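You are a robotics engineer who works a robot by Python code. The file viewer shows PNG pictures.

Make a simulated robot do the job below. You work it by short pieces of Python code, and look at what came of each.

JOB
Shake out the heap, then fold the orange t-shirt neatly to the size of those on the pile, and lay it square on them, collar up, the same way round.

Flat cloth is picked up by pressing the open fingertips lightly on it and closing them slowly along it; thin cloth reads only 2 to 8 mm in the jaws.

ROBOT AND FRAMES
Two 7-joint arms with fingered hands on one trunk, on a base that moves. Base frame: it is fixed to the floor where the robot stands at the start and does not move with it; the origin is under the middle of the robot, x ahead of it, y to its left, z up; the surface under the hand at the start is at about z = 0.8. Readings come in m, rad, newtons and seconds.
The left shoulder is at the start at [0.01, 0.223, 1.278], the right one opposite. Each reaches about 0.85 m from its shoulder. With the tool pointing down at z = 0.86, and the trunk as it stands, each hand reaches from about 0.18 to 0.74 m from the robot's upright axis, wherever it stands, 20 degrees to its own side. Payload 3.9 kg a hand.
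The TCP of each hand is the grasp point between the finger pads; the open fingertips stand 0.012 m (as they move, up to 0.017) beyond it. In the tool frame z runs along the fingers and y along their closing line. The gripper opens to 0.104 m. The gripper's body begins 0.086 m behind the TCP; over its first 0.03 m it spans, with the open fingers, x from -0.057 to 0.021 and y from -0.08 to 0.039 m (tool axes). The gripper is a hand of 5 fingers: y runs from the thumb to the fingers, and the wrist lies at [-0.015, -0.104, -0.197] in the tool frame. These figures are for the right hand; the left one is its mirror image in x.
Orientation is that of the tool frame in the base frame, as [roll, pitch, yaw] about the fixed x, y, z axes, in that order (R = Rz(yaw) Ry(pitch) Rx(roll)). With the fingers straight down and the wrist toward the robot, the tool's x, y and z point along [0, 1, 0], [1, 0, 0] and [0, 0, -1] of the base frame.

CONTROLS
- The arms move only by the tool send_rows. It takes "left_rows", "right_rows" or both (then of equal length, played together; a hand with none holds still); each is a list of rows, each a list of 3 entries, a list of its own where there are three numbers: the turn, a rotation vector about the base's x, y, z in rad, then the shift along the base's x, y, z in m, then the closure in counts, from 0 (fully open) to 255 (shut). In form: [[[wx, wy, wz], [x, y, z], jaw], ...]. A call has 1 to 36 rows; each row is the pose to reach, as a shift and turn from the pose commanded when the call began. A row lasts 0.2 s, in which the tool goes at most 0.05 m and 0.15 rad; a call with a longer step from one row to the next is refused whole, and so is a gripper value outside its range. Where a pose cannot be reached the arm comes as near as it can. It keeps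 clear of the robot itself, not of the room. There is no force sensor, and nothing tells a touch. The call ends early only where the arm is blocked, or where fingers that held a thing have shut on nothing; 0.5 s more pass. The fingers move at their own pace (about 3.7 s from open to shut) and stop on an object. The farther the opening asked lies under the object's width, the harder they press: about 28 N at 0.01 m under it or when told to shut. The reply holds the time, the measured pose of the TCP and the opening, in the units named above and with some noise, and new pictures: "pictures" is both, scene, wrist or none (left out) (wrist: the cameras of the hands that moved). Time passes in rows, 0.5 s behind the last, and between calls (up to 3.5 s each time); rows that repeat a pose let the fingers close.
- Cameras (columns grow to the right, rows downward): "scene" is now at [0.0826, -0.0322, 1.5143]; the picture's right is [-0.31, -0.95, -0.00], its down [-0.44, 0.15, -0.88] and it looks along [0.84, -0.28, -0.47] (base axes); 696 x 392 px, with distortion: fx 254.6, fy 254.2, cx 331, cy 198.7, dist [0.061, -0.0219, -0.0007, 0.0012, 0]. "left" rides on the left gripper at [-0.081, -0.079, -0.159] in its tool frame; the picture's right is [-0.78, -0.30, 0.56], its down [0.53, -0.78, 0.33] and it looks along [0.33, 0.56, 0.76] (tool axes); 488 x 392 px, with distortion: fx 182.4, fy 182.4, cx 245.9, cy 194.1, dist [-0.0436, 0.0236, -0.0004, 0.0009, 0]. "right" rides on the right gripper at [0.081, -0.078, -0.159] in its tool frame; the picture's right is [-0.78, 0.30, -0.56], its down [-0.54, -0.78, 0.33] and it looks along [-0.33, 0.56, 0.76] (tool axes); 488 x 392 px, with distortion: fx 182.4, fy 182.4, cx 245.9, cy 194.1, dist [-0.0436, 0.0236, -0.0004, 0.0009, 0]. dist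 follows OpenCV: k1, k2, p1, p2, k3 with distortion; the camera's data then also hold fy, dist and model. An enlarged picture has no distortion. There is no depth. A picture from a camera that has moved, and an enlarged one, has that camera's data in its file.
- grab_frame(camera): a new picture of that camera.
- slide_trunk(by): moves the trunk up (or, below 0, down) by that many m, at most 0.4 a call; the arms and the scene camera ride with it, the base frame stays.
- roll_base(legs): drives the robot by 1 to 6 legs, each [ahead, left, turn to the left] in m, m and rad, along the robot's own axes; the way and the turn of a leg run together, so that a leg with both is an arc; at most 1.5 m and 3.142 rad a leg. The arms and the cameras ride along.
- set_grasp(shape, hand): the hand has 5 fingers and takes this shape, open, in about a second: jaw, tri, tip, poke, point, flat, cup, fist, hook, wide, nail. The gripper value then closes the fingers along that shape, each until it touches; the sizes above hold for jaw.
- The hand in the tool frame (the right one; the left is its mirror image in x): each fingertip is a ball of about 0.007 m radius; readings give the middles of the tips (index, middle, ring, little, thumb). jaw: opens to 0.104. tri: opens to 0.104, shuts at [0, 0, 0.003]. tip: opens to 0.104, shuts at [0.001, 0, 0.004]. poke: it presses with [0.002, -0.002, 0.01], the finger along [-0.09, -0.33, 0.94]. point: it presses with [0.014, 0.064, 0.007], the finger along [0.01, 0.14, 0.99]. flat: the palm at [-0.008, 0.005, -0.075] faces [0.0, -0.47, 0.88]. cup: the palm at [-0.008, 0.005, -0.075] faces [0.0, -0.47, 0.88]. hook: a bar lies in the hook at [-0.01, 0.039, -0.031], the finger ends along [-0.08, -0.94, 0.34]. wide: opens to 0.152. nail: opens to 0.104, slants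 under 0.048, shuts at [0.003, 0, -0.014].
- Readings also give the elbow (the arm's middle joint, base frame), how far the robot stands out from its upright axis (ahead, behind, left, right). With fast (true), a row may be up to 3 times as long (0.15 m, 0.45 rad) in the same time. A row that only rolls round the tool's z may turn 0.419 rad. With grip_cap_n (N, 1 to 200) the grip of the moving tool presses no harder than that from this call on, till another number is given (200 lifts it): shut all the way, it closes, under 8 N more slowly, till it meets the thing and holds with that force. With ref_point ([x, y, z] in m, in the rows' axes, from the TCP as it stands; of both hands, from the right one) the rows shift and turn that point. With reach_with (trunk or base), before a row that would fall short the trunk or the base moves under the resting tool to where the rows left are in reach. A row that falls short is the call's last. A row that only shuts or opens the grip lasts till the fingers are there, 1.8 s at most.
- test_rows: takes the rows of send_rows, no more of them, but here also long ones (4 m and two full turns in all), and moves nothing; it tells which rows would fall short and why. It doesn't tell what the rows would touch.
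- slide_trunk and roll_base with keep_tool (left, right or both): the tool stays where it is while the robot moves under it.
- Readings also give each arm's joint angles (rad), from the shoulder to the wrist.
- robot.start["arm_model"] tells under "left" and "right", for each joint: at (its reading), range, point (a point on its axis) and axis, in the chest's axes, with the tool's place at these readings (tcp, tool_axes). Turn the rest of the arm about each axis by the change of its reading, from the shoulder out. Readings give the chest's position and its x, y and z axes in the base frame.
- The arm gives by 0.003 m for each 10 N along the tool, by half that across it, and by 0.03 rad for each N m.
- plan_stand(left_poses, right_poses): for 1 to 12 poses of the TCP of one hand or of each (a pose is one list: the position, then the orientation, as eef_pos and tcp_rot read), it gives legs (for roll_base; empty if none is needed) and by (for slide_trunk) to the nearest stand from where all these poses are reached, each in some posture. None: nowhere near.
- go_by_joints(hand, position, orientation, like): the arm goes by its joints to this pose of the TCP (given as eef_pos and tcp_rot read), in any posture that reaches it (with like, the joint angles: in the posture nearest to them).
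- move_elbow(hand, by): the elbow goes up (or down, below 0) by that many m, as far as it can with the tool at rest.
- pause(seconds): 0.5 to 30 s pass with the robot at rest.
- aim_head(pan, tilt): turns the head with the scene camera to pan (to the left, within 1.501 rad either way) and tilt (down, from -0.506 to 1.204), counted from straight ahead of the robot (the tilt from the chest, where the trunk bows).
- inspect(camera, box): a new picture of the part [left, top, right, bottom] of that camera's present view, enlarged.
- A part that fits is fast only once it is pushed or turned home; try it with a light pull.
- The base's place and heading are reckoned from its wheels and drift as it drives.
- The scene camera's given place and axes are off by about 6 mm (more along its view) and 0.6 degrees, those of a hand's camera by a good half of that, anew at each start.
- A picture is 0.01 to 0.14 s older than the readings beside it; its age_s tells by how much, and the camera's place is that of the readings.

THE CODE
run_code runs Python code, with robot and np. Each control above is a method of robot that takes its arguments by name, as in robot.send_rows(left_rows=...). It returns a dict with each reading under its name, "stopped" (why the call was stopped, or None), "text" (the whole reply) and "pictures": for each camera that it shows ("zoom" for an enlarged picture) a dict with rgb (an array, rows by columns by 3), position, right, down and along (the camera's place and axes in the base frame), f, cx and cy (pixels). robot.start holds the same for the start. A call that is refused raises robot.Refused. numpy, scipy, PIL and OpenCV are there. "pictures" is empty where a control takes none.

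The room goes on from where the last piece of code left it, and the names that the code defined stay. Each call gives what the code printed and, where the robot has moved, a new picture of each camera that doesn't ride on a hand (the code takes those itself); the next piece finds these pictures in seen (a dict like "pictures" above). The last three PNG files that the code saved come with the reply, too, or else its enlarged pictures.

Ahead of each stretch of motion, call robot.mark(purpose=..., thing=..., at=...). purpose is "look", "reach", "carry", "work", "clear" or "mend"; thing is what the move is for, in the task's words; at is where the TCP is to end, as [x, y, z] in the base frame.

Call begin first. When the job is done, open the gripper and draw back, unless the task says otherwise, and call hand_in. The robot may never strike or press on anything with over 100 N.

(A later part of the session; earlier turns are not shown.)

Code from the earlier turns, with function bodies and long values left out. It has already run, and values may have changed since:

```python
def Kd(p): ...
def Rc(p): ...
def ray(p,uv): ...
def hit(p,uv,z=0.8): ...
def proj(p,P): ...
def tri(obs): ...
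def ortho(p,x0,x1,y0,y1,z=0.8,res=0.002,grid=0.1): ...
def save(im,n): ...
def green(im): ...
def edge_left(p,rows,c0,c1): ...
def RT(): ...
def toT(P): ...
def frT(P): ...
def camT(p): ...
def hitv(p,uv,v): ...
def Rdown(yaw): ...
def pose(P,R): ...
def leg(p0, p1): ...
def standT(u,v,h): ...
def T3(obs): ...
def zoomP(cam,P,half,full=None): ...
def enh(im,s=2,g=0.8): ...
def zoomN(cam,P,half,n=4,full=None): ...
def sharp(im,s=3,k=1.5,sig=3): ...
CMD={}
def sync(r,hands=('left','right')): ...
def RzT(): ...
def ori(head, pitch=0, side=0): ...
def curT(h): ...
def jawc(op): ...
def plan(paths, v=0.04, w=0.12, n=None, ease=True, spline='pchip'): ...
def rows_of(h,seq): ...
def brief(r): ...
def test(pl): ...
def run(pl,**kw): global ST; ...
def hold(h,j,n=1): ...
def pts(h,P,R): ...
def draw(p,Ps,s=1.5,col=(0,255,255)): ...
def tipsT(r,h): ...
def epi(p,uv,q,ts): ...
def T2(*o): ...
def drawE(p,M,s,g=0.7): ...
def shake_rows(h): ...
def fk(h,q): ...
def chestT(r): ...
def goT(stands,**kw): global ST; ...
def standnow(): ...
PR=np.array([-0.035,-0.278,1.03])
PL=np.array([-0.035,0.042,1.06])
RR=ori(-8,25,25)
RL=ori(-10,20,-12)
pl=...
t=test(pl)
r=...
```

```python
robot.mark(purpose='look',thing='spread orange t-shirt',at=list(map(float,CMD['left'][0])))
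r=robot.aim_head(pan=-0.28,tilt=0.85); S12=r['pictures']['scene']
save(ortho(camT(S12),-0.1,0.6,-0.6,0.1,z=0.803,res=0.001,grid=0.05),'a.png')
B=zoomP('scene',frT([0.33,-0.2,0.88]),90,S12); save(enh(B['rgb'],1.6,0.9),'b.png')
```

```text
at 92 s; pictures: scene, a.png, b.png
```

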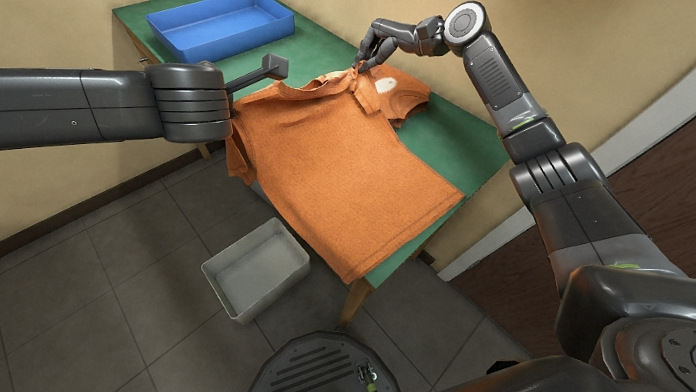

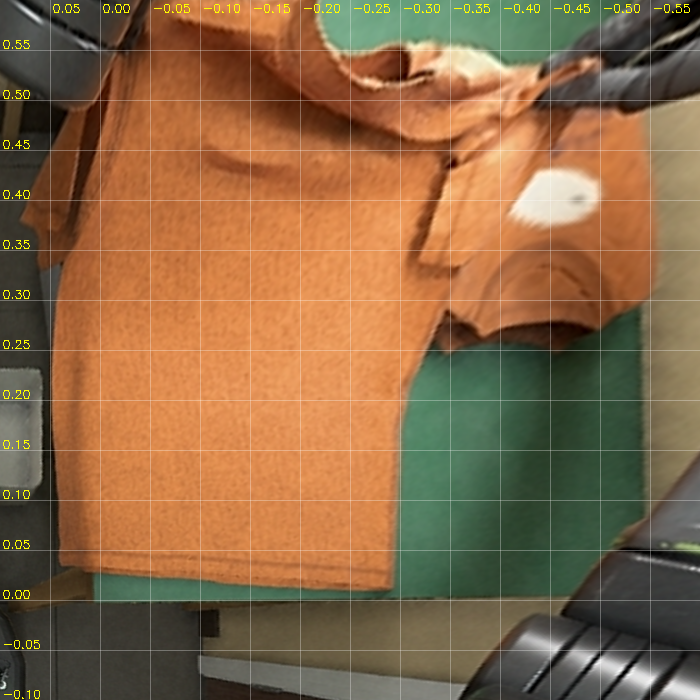

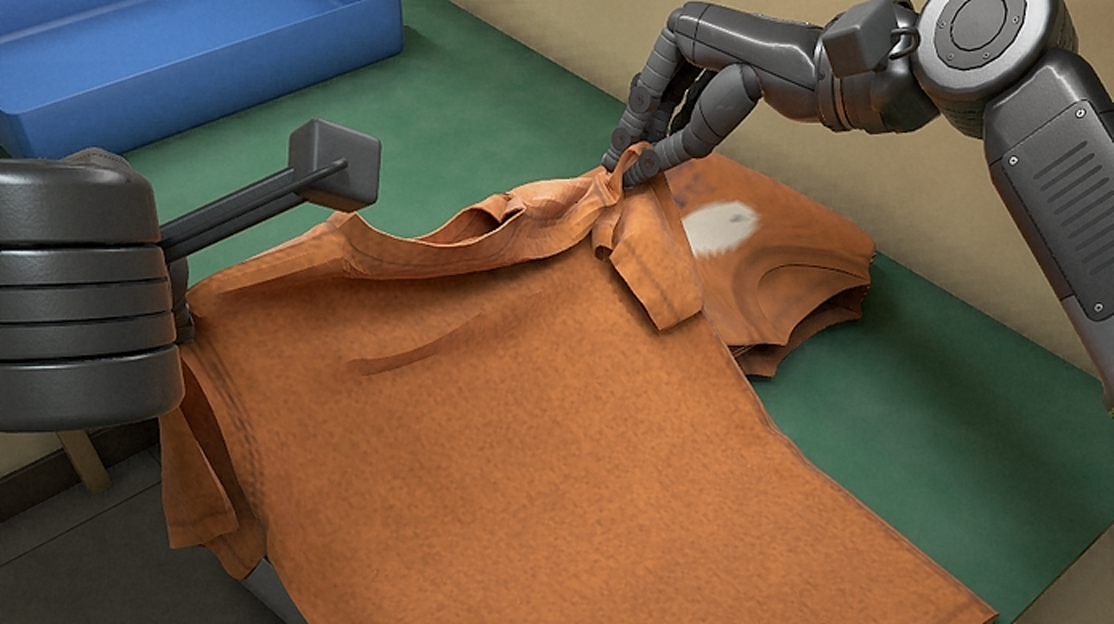

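```python
RL=ori(-10,0,-12); RR=ori(-15,18,20)
PL=np.array([0.462,0.008,0.817]); PR=np.array([0.408,-0.298,0.872])
pl=plan({'left':[([0.432,0.012,0.885],ori(-10,10,-12),None),(PL,RL,None)],'right':[([0.392,-0.303,0.895],None,None),(PR,RR,None)]},v=0.025)
t=test(pl)
if 'short' not in t['text']:
    robot.mark(purpose='work',thing='orange t-shirt: lay the shoulders down',at=list(map(float,frT(PL))))
    r=run(pl,pictures='both'); S13=r['pictures']['scene']
    save(ortho(camT(S13),-0.1,0.6,-0.6,0.1,z=0.803,res=0.001,grid=0.05),'a.png')
    save(np.hstack([r['pictures']['left']['rgb'],r['pictures']['right']['rgb']]),'b.png')
```

```text
8 rows: every row is in reach
left T [0.4624 0.0076 0.8169] open 0.0 elbow [0.32 0.38 1.08] q [1.754, 0.368, -1.826, 1.428, 0.977, -1.052, 1.628]
right T [ 0.4078 -0.298   0.8718] open 0.0 elbow [-0.05 -0.26  0.95] q [1.196, 0.648, -0.719, 1.14, 1.265, -0.845, 0.045]
t 94.5 stopped None chest [-0.132  0.228  1.074] [-0.192, 0.2]
at 95 s; pictures: scene, a.png, b.png
```

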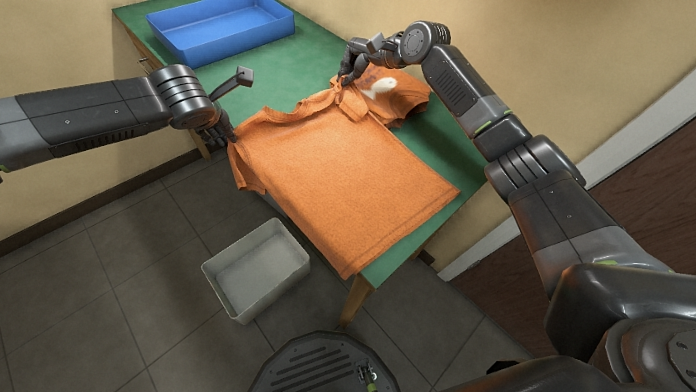

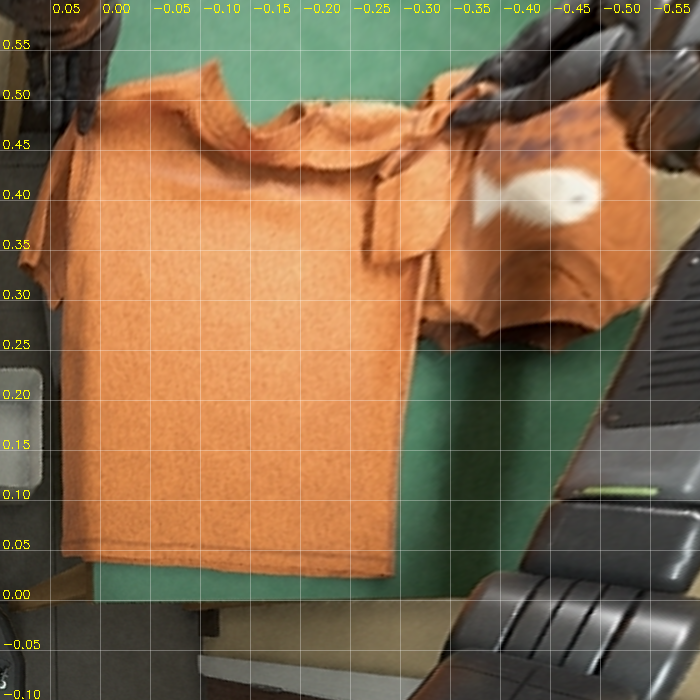

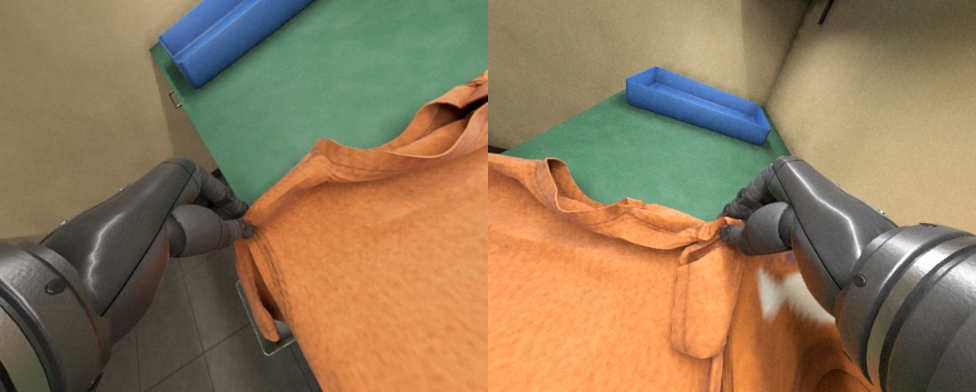

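```python
robot.mark(purpose='clear',thing='left shoulder of the orange t-shirt',at=list(map(float,frT([0.45,0.13,0.88]))))
pl={'left':hold('left',jawc(0.035))}
pl['left']+=plan({'left':[([0.482,0.012,0.835],None,jawc(0.035)),([0.485,0.05,0.885],ori(-25,15,-10),None),([0.44,0.15,0.88],ori(-55,45,0),jawc(0.05))]},v=0.03)['left']
pl['left']=[(P,R,max(min(j,jawc(0.035)),0)) for P,R,j in pl['left']]
t=test(pl)
if 'short' not in t['text']:
    r=run(pl,pictures='both'); S14=r['pictures']['scene']; L14=r['pictures']['left']
    save(ortho(camT(S14),-0.1,0.6,-0.6,0.1,z=0.803,res=0.001,grid=0.05),'a.png')
    save(np.hstack([L14['rgb'],robot.grab_frame(camera='right')['pictures']['right']['rgb']]),'b.png')
    B14=zoomP('scene',frT([0.40,-0.08,0.8]),75,S14); save(enh(B14['rgb'],1.6,0.9),'c.png')
```

```text
13 rows: every row is in reach
left T [0.4404 0.15   0.8794] open 0.0486 elbow [0.25 0.62 1.01] q [1.351, 1.14, -1.559, 2.037, -0.438, -0.401, 1.798]
right T [ 0.4088 -0.2969  0.8721] open 0.0 elbow [-0.05 -0.26  0.95] q [1.197, 0.642, -0.719, 1.129, 1.269, -0.843, 0.038]
t 99.2 stopped None chest [-0.133  0.23   1.075] [-0.192, 0.2]
at 100 s; pictures: scene, a.png, b.png, c.png
```

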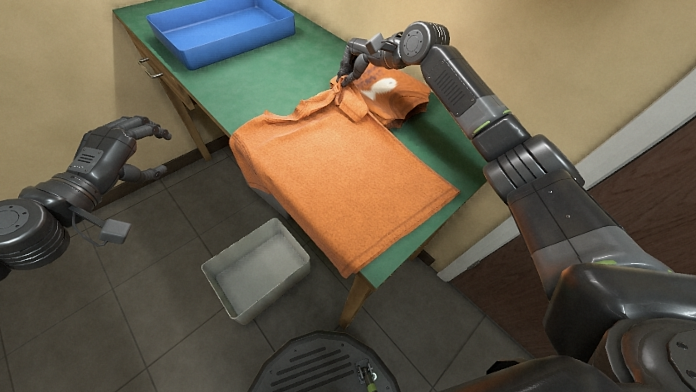

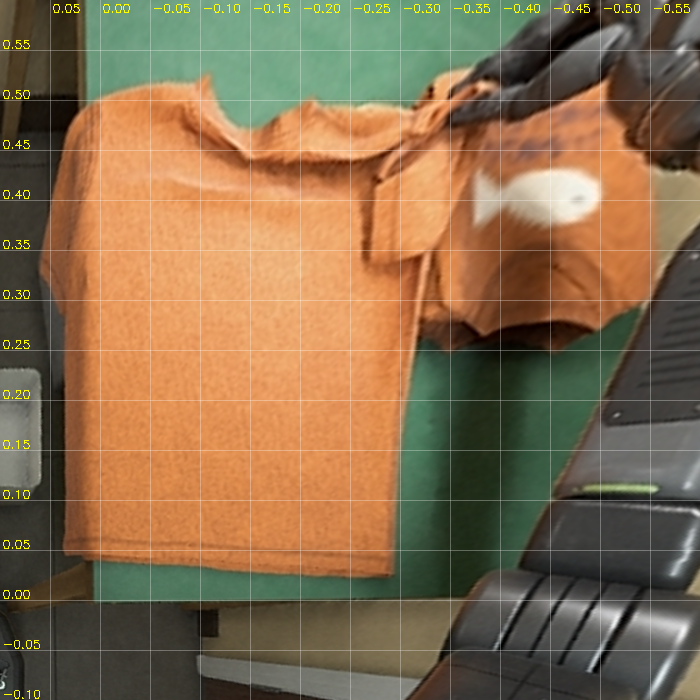

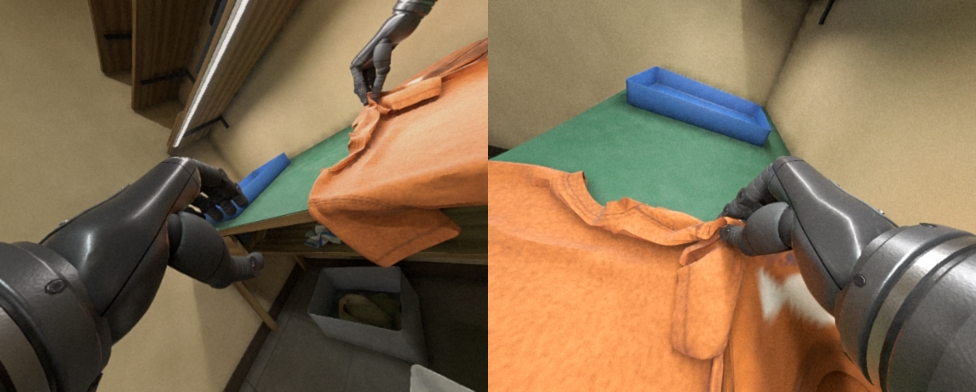

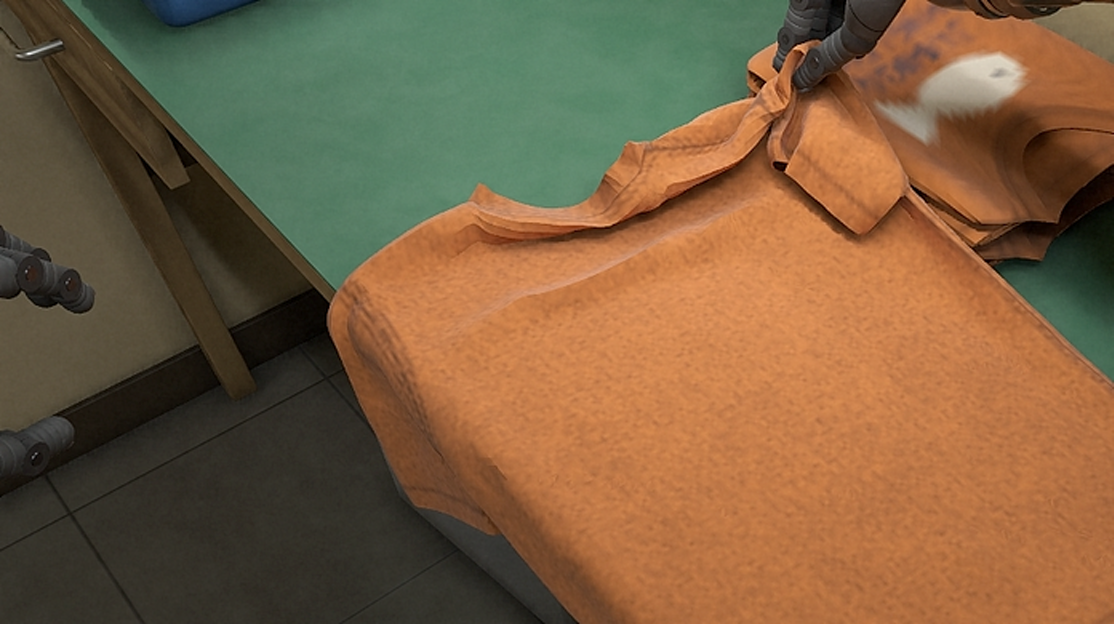

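```python
W=[([0.425,-0.25,0.897],ori(-45,10,18),None),([0.425,-0.195,0.868],ori(-75,0,15),None)]
pl=plan({'right':W},v=0.025)
for a in pl['right'][::2]: print(a[0],pts('right',*a[:2]))
t=test(pl)
if 'short' not in t['text']:
    robot.mark(purpose='work',thing='orange t-shirt: fold the right sleeve in',at=list(map(float,frT([0.415,-0.172,0.83]))))
    r=run(pl,pictures='both'); S15=r['pictures']['scene']
    L15=robot.grab_frame(camera='left')['pictures']['left']
    B=zoomP('scene',frT([0.40,-0.18,0.83]),60,S15); save(enh(B['rgb'],1.6,0.9),'a.png')
    save(enh(r['pictures']['right']['rgb'],2,1),'b.png')
    A=zoomP('left',frT([0.42,-0.18,0.83]),70,L15); save(enh(A['rgb'],2,1),'c.png')
```

```text
[ 0.4107 -0.2933  0.8771] {'wrist': array([ 0.2405, -0.3231,  1.0185]), 'cam': array([ 0.2962, -0.2327,  1.0231])}
[ 0.4201 -0.2736  0.8915] {'wrist': array([ 0.2558, -0.2685,  1.0425]), 'cam': array([ 0.3303, -0.1928,  1.0448])}
[ 0.4249 -0.2529  0.8969] {'wrist': array([ 0.2745, -0.2152,  1.0576]), 'cam': array([ 0.3639, -0.1579,  1.0561])}
[ 0.425  -0.2311  0.8931] {'wrist': array([ 0.2947, -0.1705,  1.0641]), 'cam': array([ 0.3943, -0.1338,  1.0595])}
[ 0.425  -0.2081  0.8795] {'wrist': array([ 0.3196, -0.131 ,  1.0606]), 'cam': array([ 0.4244, -0.1163,  1.0517])}
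[ 0.425 -0.195  0.868] {'wrist': array([ 0.3348, -0.1115,  1.0544]), 'cam': array([ 0.4404, -0.1091,  1.0425])}
11 rows: every row is in reach
left T [0.4405 0.1506 0.8794] open 0.0486 elbow [0.25 0.62 1.01] q [1.356, 1.141, -1.56, 2.04, -0.433, -0.401, 1.796]
right T [ 0.4255 -0.1938  0.8679] open 0.0 elbow [ 0.05 -0.18  0.96] q [1.332, 0.26, -0.904, 1.227, 0.335, -1.663, 1.538]
t 103.1 stopped None chest [-0.132  0.231  1.074] [-0.192, 0.2]
at 104 s; pictures: scene, a.png, b.png, c.png
```

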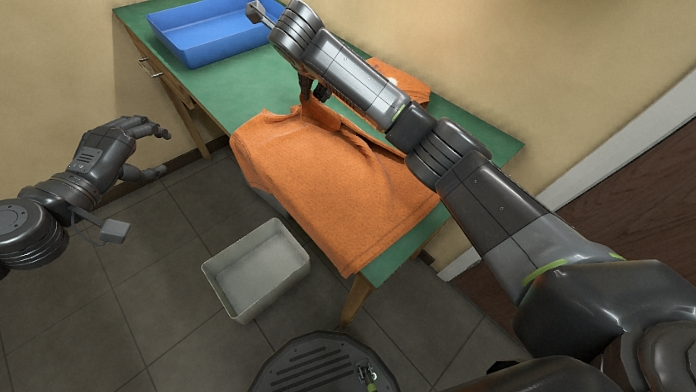

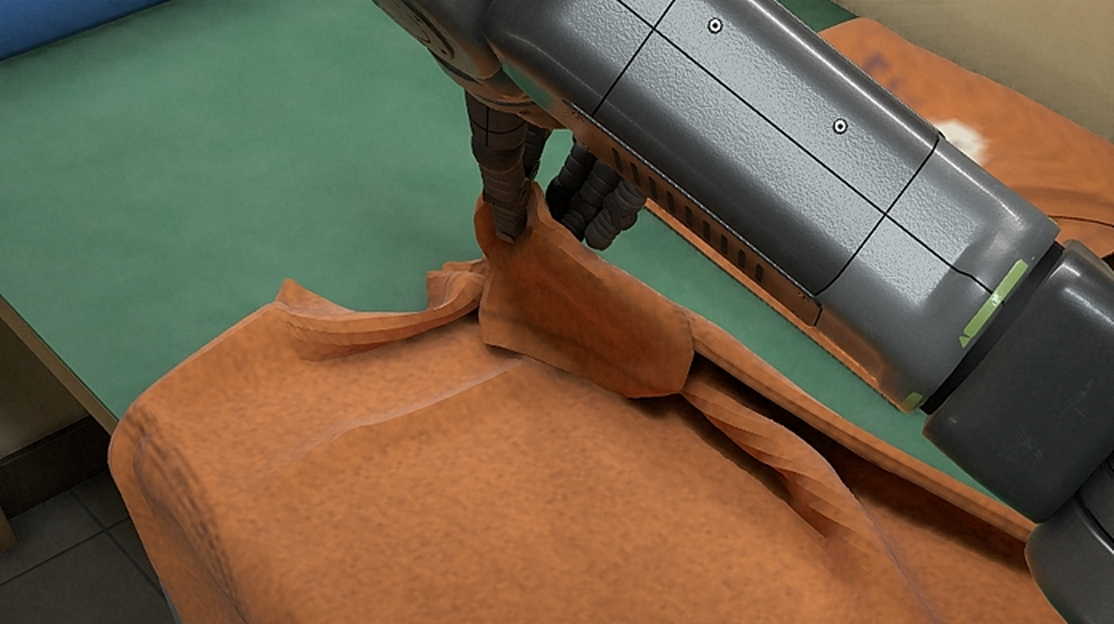

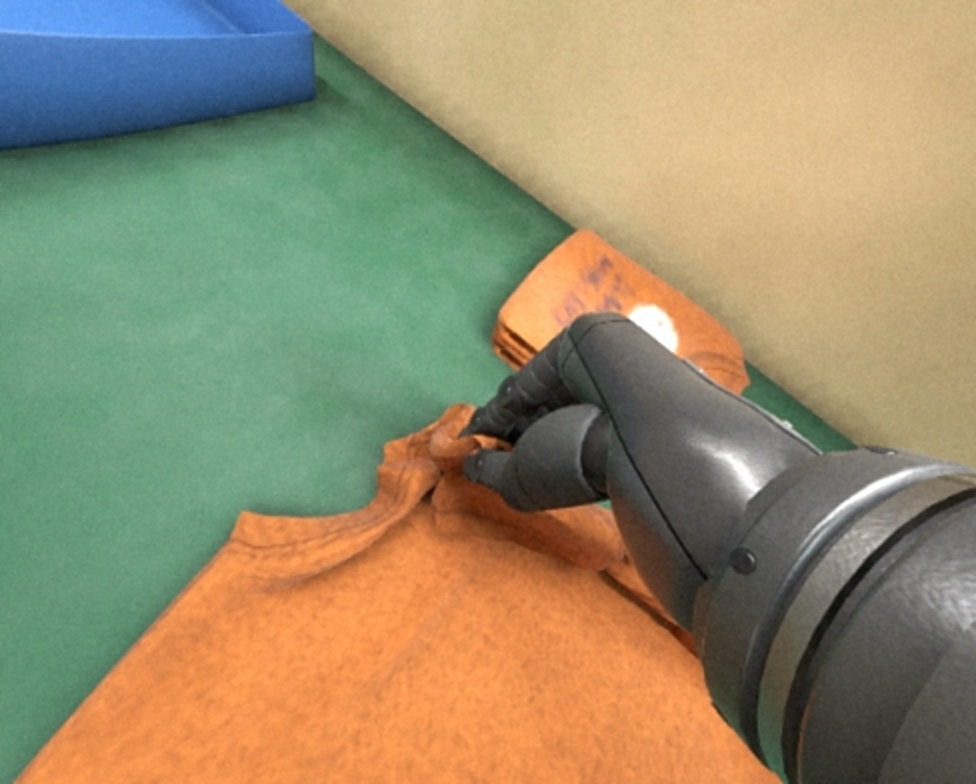

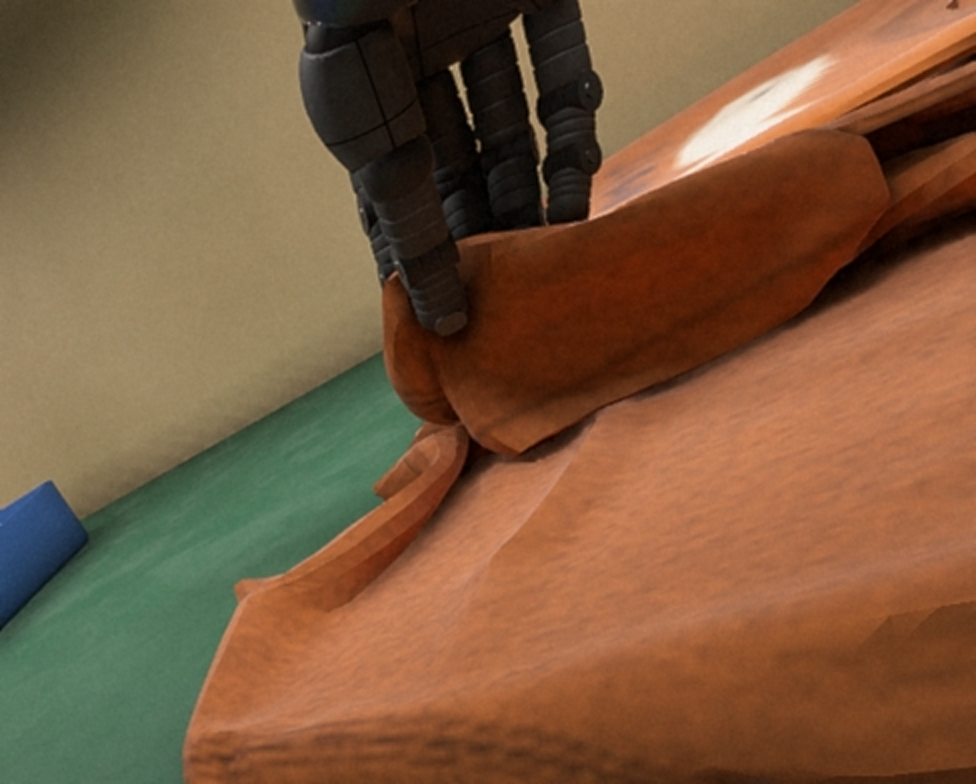

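```python
R15=r['pictures']['right']
print('HPS L',T2((R15,(245,513),2),(B,(288,280),1.6),(A,(238,583),2)))
print('HPS R',T2((R15,(386,445),2),(B,(428,275),1.6)))
print('fold corner',toT(hit(R15,np.array([(465,406),(473,412)])/2,0.815)))
A2=zoomP('right',frT([0.45,-0.2,0.82]),45,R15); save(enh(A2['rgb'],2,1),'a.png')
save(np.hstack([ortho(camT(p),-0.05,0.6,-0.4,0.1,z=0.808,res=0.001,grid=0.05) for p in (S15,R15)]),'b.png')
```

```text
HPS L (array([ 0.5025, -0.1009,  0.8247]), array([0.0052, 0.0082, 0.0043]))
HPS R (array([ 0.4805, -0.1715,  0.811 ]), array([0.0112, 0.0112]))
fold corner [[ 0.4542 -0.2394  0.815 ]
 [ 0.447  -0.2396  0.815 ]]
at 104 s; pictures: a.png, b.png
```

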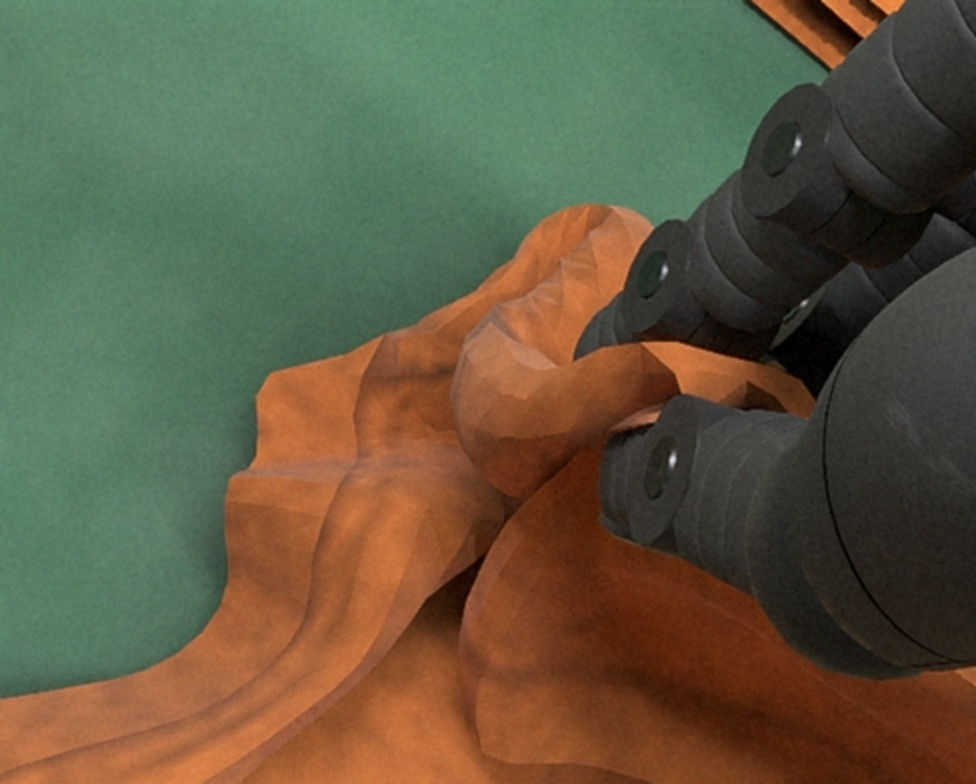

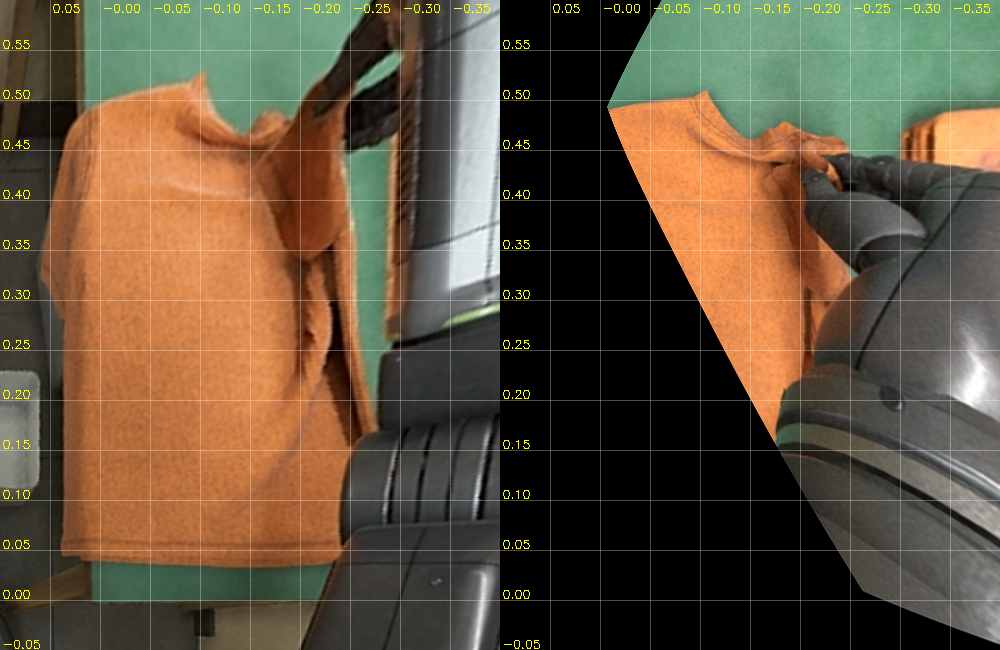

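```python
pl=plan({'right':[([0.424,-0.183,0.83],ori(-80,0,12),None)]},v=0.02)
r=run(pl,pictures='none')
robot.mark(purpose='clear',thing='right sleeve of the orange t-shirt',at=list(map(float,frT([0.25,-0.30,0.93]))))
pl={'right':hold('right',jawc(0.025))}
mv=plan({'right':[([0.42,-0.183,0.89],None,None),([0.26,-0.29,0.94],ori(-30,5,10),None)]},v=0.035)['right']
pl['right']+=[(P,R,jawc(0.025+0.025*i/len(mv))) for i,(P,R,j) in enumerate(mv)]
t=test(pl)
if 'short' not in t['text']:
    r=run(pl,pictures='both'); S16=r['pictures']['scene']; R16=r['pictures']['right']
    L16=robot.grab_frame(camera='left')['pictures']['left']
    B=zoomP('scene',frT([0.33,-0.16,0.83]),80,S16); save(enh(B['rgb'],1.6,0.9),'a.png')
    save(np.hstack([ortho(camT(p),-0.05,0.6,-0.4,0.1,z=0.808,res=0.001,grid=0.05) for p in (S16,R16)]),'b.png')
    A=zoomP('left',frT([0.38,0.03,0.76]),70,L16); save(enh(A['rgb'],2,1),'c.png')
```

```text
left T [0.4405 0.1506 0.8794] open 0.0486 elbow [0.25 0.62 1.01] q [1.356, 1.141, -1.562, 2.04, -0.433, -0.403, 1.794]
right T [ 0.4244 -0.1818  0.8297] open 0.0 elbow [ 0.06 -0.16  0.95] q [1.311, 0.201, -0.96, 1.143, 0.298, -1.686, 1.632]
t 104.7 stopped None chest [-0.132  0.231  1.074] [-0.192, 0.2]
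12 rows: every row is in reach
left T [0.44   0.1496 0.8796] open 0.0486 elbow [0.25 0.62 1.01] q [1.358, 1.14, -1.562, 2.039, -0.431, -0.401, 1.794]
right T [ 0.2603 -0.2895  0.9396] open 0.0455 elbow [-0.14 -0.3   0.98] q [1.175, 0.941, -0.635, 1.765, 0.988, -1.408, 0.688]
t 108.9 stopped None chest [-0.133  0.23   1.074] [-0.192, 0.2]
at 109 s; pictures: scene, a.png, b.png, c.png
```

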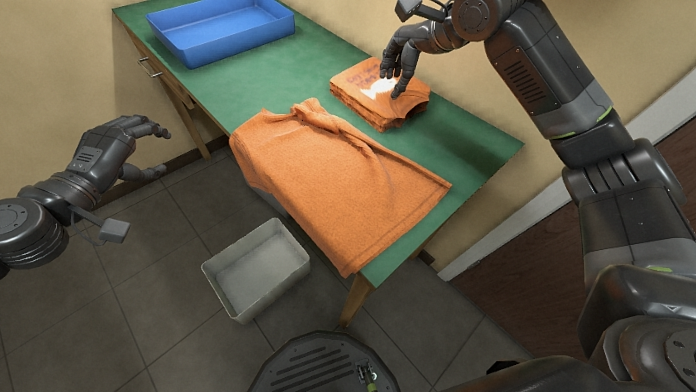

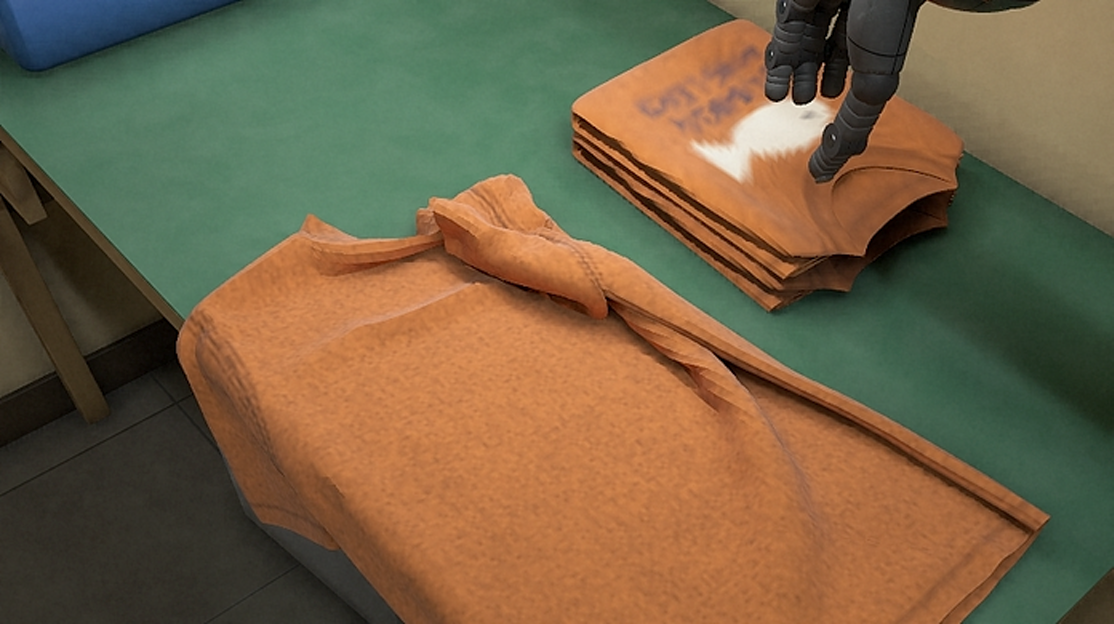

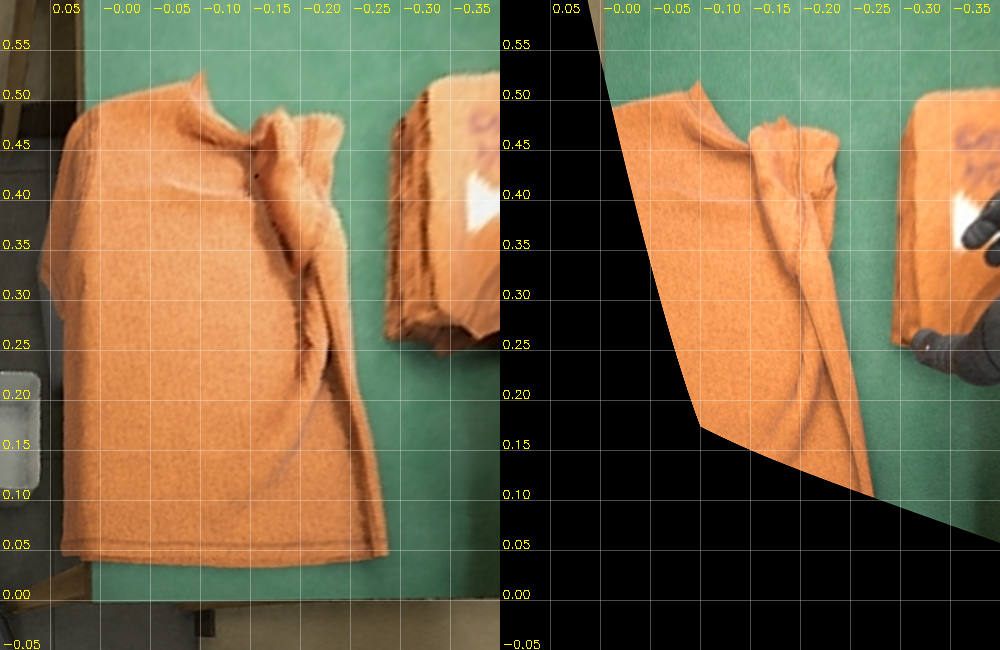

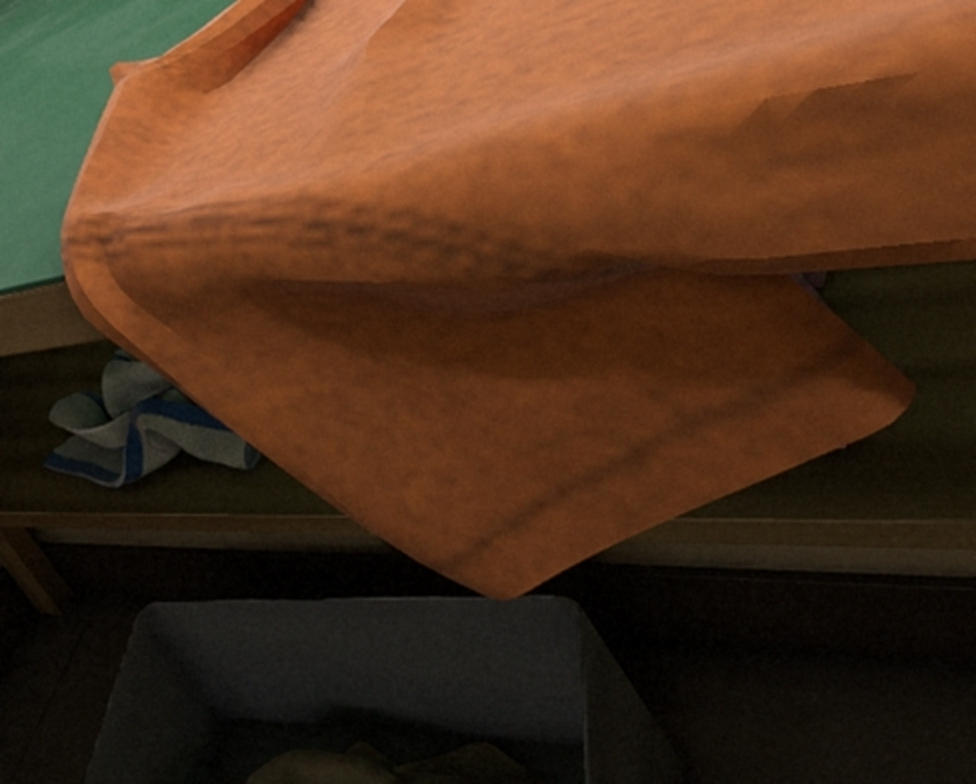

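```python
A=zoomN('right',frT([0.39,-0.18,0.82]),60,2,R16); save(sharp(A['rgb'],2,0.6,4),'a.png')
B=zoomN('scene',frT([0.39,-0.19,0.82]),36,2,S16); save(sharp(B['rgb'],1.6,0.6,4),'b.png')
C=zoomN('left',frT([0.39,-0.19,0.82]),50,2,L16); save(sharp(C['rgb'],2,0.6,4),'c.png')
```

```text
at 109 s; pictures: a.png, b.png, c.png
```

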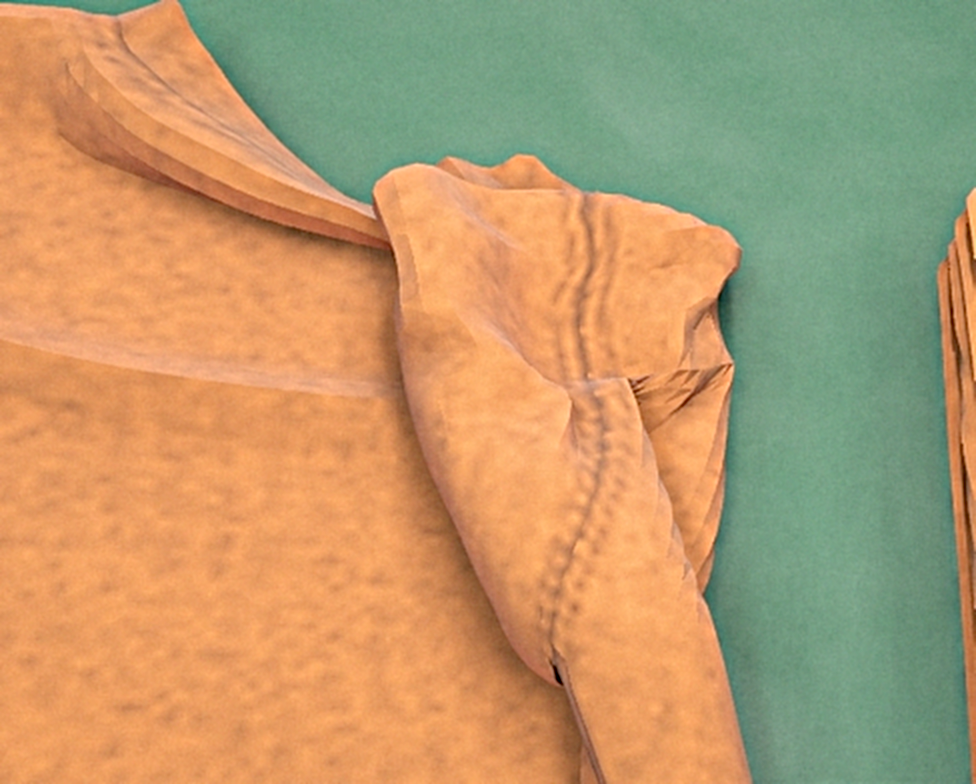

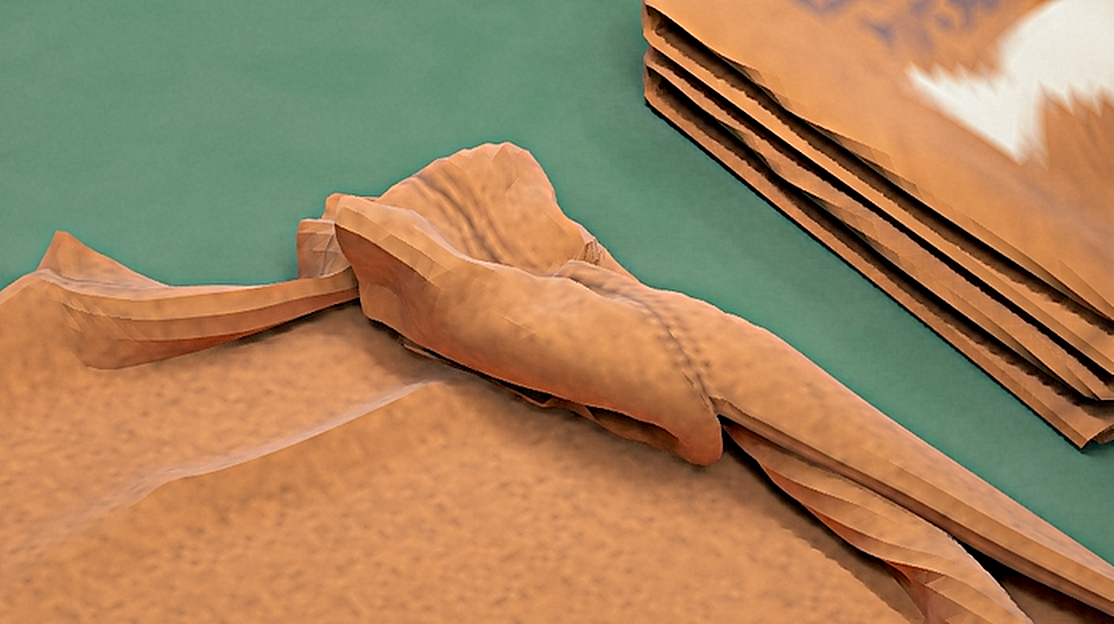

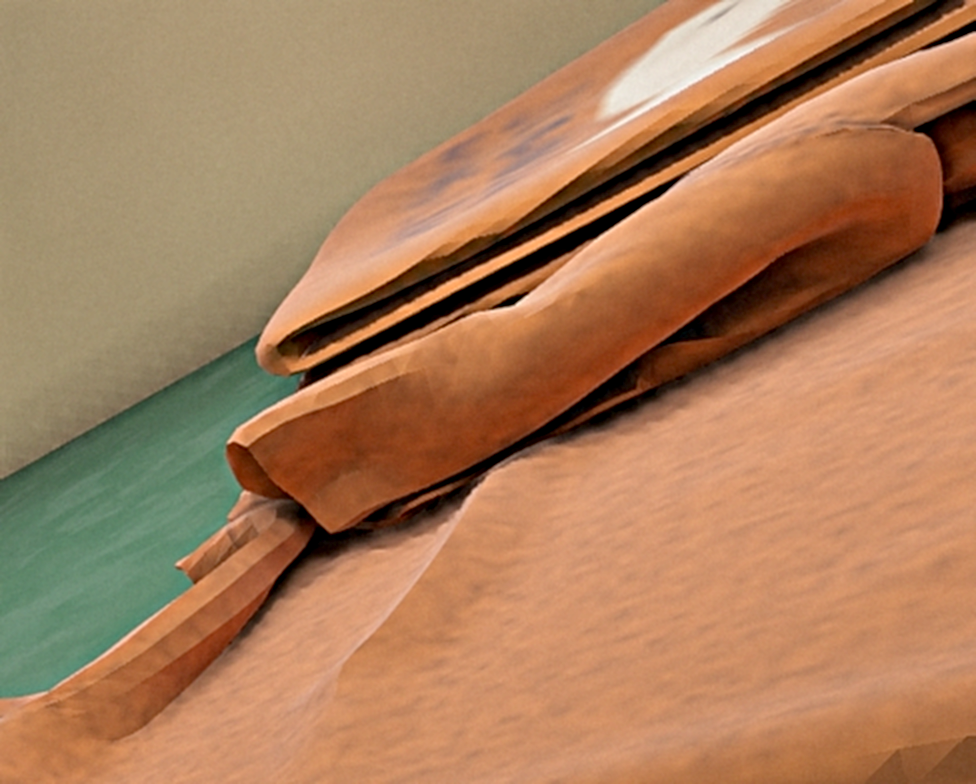

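```python
Rg=ori(-80,0,0); Pg=np.array([0.06,-0.272,0.811]); pre=Pg+[0,0,0.05]
pl=plan({'right':[([0.12,-0.28,0.91],ori(-65,0,3),None),(pre,Rg,jawc(0.045))]})
t=test(pl)
if 'short' not in t['text']:
    robot.mark(purpose='reach',thing='right hem corner of the orange t-shirt',at=list(map(float,frT(Pg))))
    r=run(pl,pictures='both'); R17=r['pictures']['right']; S17=r['pictures']['scene']
    A=zoomP('right',frT(Pg),60,R17); M=np.vstack([Pg,tipsT(r,'right'),tipsT(r,'right')[[0,4]]+Pg-pre])
    save(drawE(A,M,2,1),'a.png')
    save(ortho(camT(A),-0.03,0.15,-0.36,-0.18,z=0.805,res=0.0003,grid=0.02),'b.png')
```

```text
10 rows: every row is in reach
left T [0.4399 0.1496 0.8798] open 0.0486 elbow [0.25 0.62 1.01] q [1.356, 1.138, -1.56, 2.035, -0.433, -0.4, 1.796]
right T [ 0.0596 -0.2709  0.8607] open 0.0444 elbow [-0.24 -0.3   0.99] q [0.874, 1.234, -0.667, 2.339, 0.792, -1.977, 1.714]
t 111.4 stopped None chest [-0.134  0.23   1.074] [-0.192, 0.2]
at 111 s; pictures: scene, a.png, b.png
```

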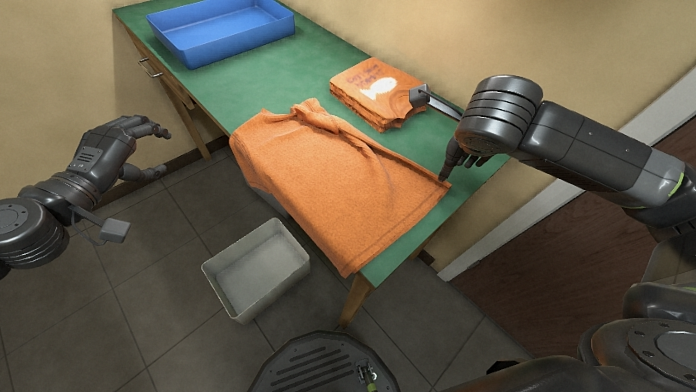

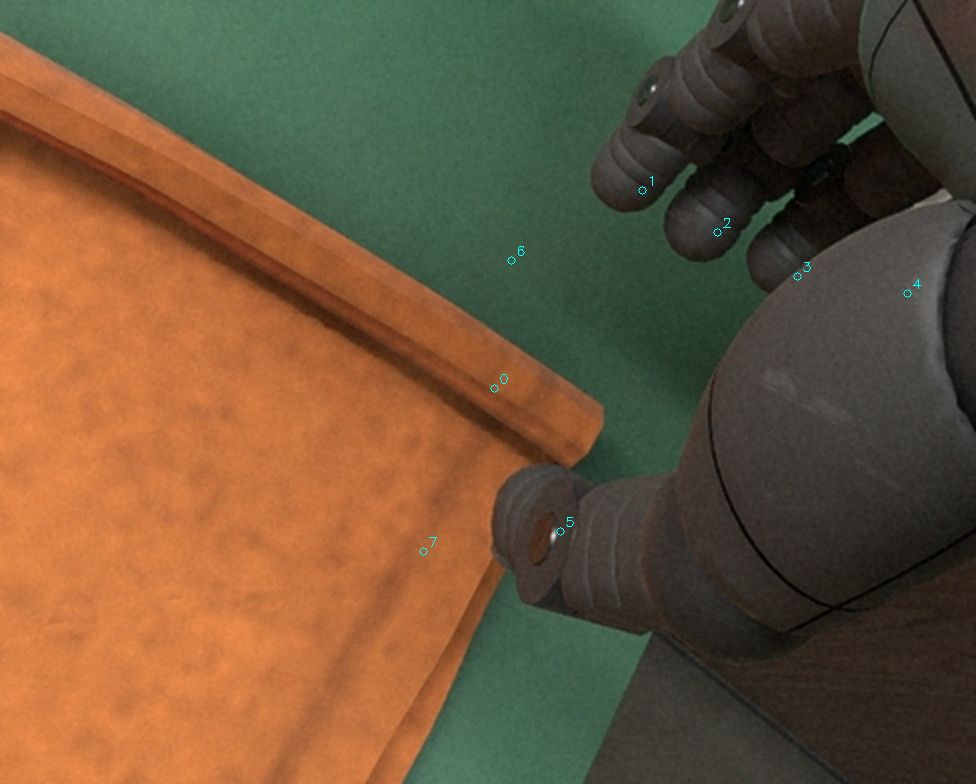

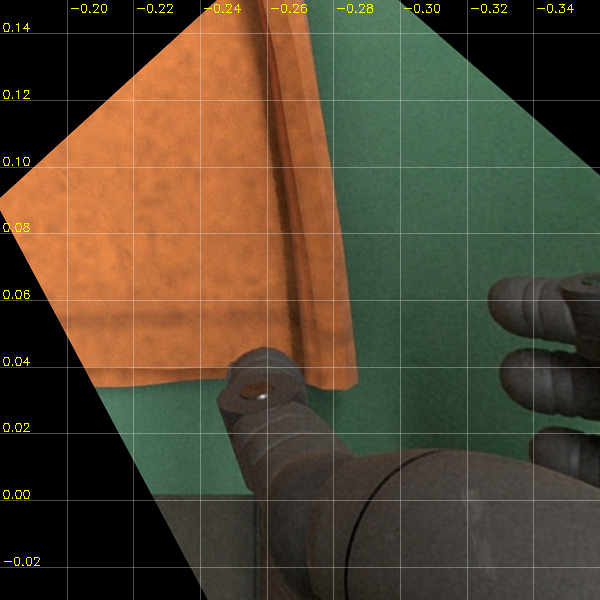

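```python
Rg=ori(-78,3,0); Pg=np.array([0.056,-0.274,0.8115])
pl=plan({'right':[(Pg,Rg,jawc(0.034))]},v=0.015); t=test(pl)
if 'short' not in t['text']:
    pl['right']+=[(Pg,Rg,255)]
    r=run(pl,pictures='wrist'); A=zoomP('right',frT(Pg),60,r['pictures']['right']); save(enh(A['rgb'],2,1),'a.png')
    robot.mark(purpose='work',thing='orange t-shirt: fold the right side in',at=list(map(float,frT([0.055,-0.172,0.826]))))
    pl=plan({'right':[([0.055,-0.258,0.848],None,None),([0.054,-0.22,0.864],ori(-72,3,0),None),([0.053,-0.18,0.848],ori(-66,3,0),None)]},v=0.02); t=test(pl)
    if 'short' not in t['text']:
        r=run(pl,pictures='both'); A=zoomP('right',frT([0.1,-0.2,0.81]),110,r['pictures']['right']); save(enh(A['rgb'],2,1),'b.png')
        B=zoomP('scene',frT([0.22,-0.18,0.82]),80,r['pictures']['scene']); save(enh(B['rgb'],1.6,1),'c.png')
```

```text
5 rows: every row is in reach
left T [0.4398 0.1502 0.8799] open 0.0486 elbow [0.25 0.62 1.01] q [1.356, 1.14, -1.56, 2.037, -0.431, -0.4, 1.796]
right T [ 0.0564 -0.2722  0.8133] open 0.0 elbow [-0.25 -0.3   0.98] q [0.74, 1.258, -0.745, 2.351, 0.616, -1.847, 1.759]
t 115.3 stopped None chest [-0.134  0.231  1.074] [-0.192, 0.2]
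8 rows: right hand would fall short: row 5, 6, 7, 8 (row 5: joint 4, 6 at its end (1 is at the shoulder); short by 0.004 m and 0.017 rad; the last pose is in reach with the trunk moved by 0.05 m; with reach_with the robot looks for a place from which the rows are in reach)
at 115 s; pictures: scene, a.png
```

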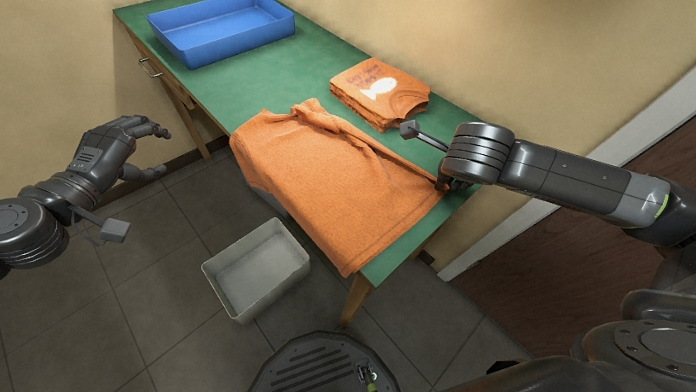

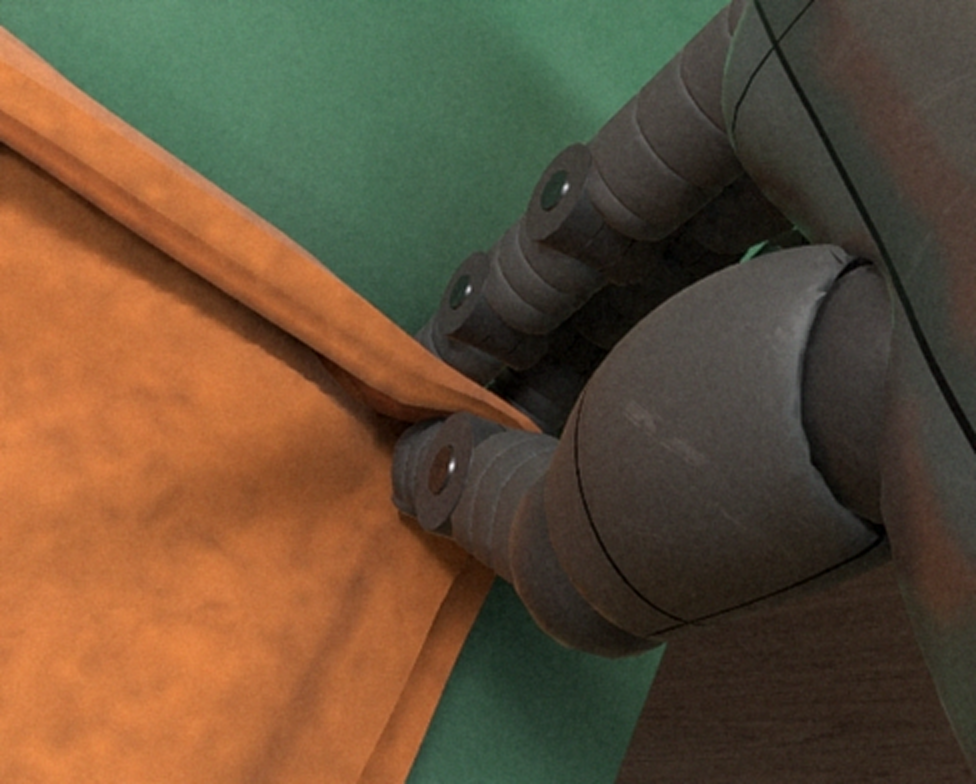

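```python
for o1,o2 in [(ori(-55,3,0),ori(-30,3,0)),(ori(-78,-8,0),ori(-78,-15,0)),(ori(-60,5,10),ori(-40,5,20)),(ori(-50,10,5),ori(-15,10,10)),(ori(-85,10,-5),ori(-95,15,-10)),(ori(-55,0,10),ori(-25,0,25))]:
    pl=plan({'right':[([0.055,-0.258,0.845],None,None),([0.054,-0.22,0.86],o1,None),([0.053,-0.185,0.848],o2,None),([0.053,-0.172,0.826],o2,None)]},v=0.02); print(pts('right',*pl['right'][-1][:2])); t=test(pl)
```

```text
{'wrist': array([-0.0534, -0.1279,  1.0173]), 'cam': array([ 0.018 , -0.0582,  0.9806])}
12 rows: right hand would fall short: row 6, 7, 8, 9, 10, 11, 12 (row 6: joint 4 at its end (1 is at the shoulder); short by 0.012 m and 0.122 rad; the last pose is in reach with the trunk moved by 0.05 m; with reach_with the robot looks for a place from which the rows are in reach)
{'wrist': array([ 0.028 , -0.1267,  1.0432]), 'cam': array([ 0.1249, -0.1208,  1.    ])}
9 rows: every row is in reach
{'wrist': array([-0.0908, -0.1577,  0.9962]), 'cam': array([-0.0051, -0.0948,  0.9956])}
12 rows: right hand would fall short: row 5, 6, 7, 8, 9, 10, 11, 12 (row 5: joint 4 at its end (1 is at the shoulder); short by 0.01 m and 0.087 rad; the last pose is in reach with the trunk moved by 0.05 m; with reach_with the robot looks for a place from which the rows are in reach)
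{'wrist': array([-0.0907, -0.1842,  0.9964]), 'cam': array([-0.0373, -0.0938,  0.9803])}
15 rows: right hand would fall short: row 5, 6, 7, 8, 9, 10, 11, 12, 13, 14, 15 (row 5: joint 4 at its end (1 is at the shoulder); short by 0.007 m and 0.07 rad; the last pose is in reach with the trunk moved by 0.05 m; with reach_with the robot looks for a place from which the rows are in reach)
{'wrist': array([ 0.0856, -0.0229,  0.989 ]), 'cam': array([ 0.1698, -0.0686,  0.9432])}
9 rows: every row is in reach
{'wrist': array([-0.0822, -0.2158,  0.9982]), 'cam': array([-0.016 , -0.133 ,  1.0043])}
14 rows: right hand would fall short: row 6, 7, 8 (row 6: joint 4 at its end (1 is at the shoulder); short by 0.009 m and 0.087 rad; another posture of the arm reaches the last pose; with reach_with the robot looks for a place from which the rows are in reach)
at 115 s; pictures: scene
```

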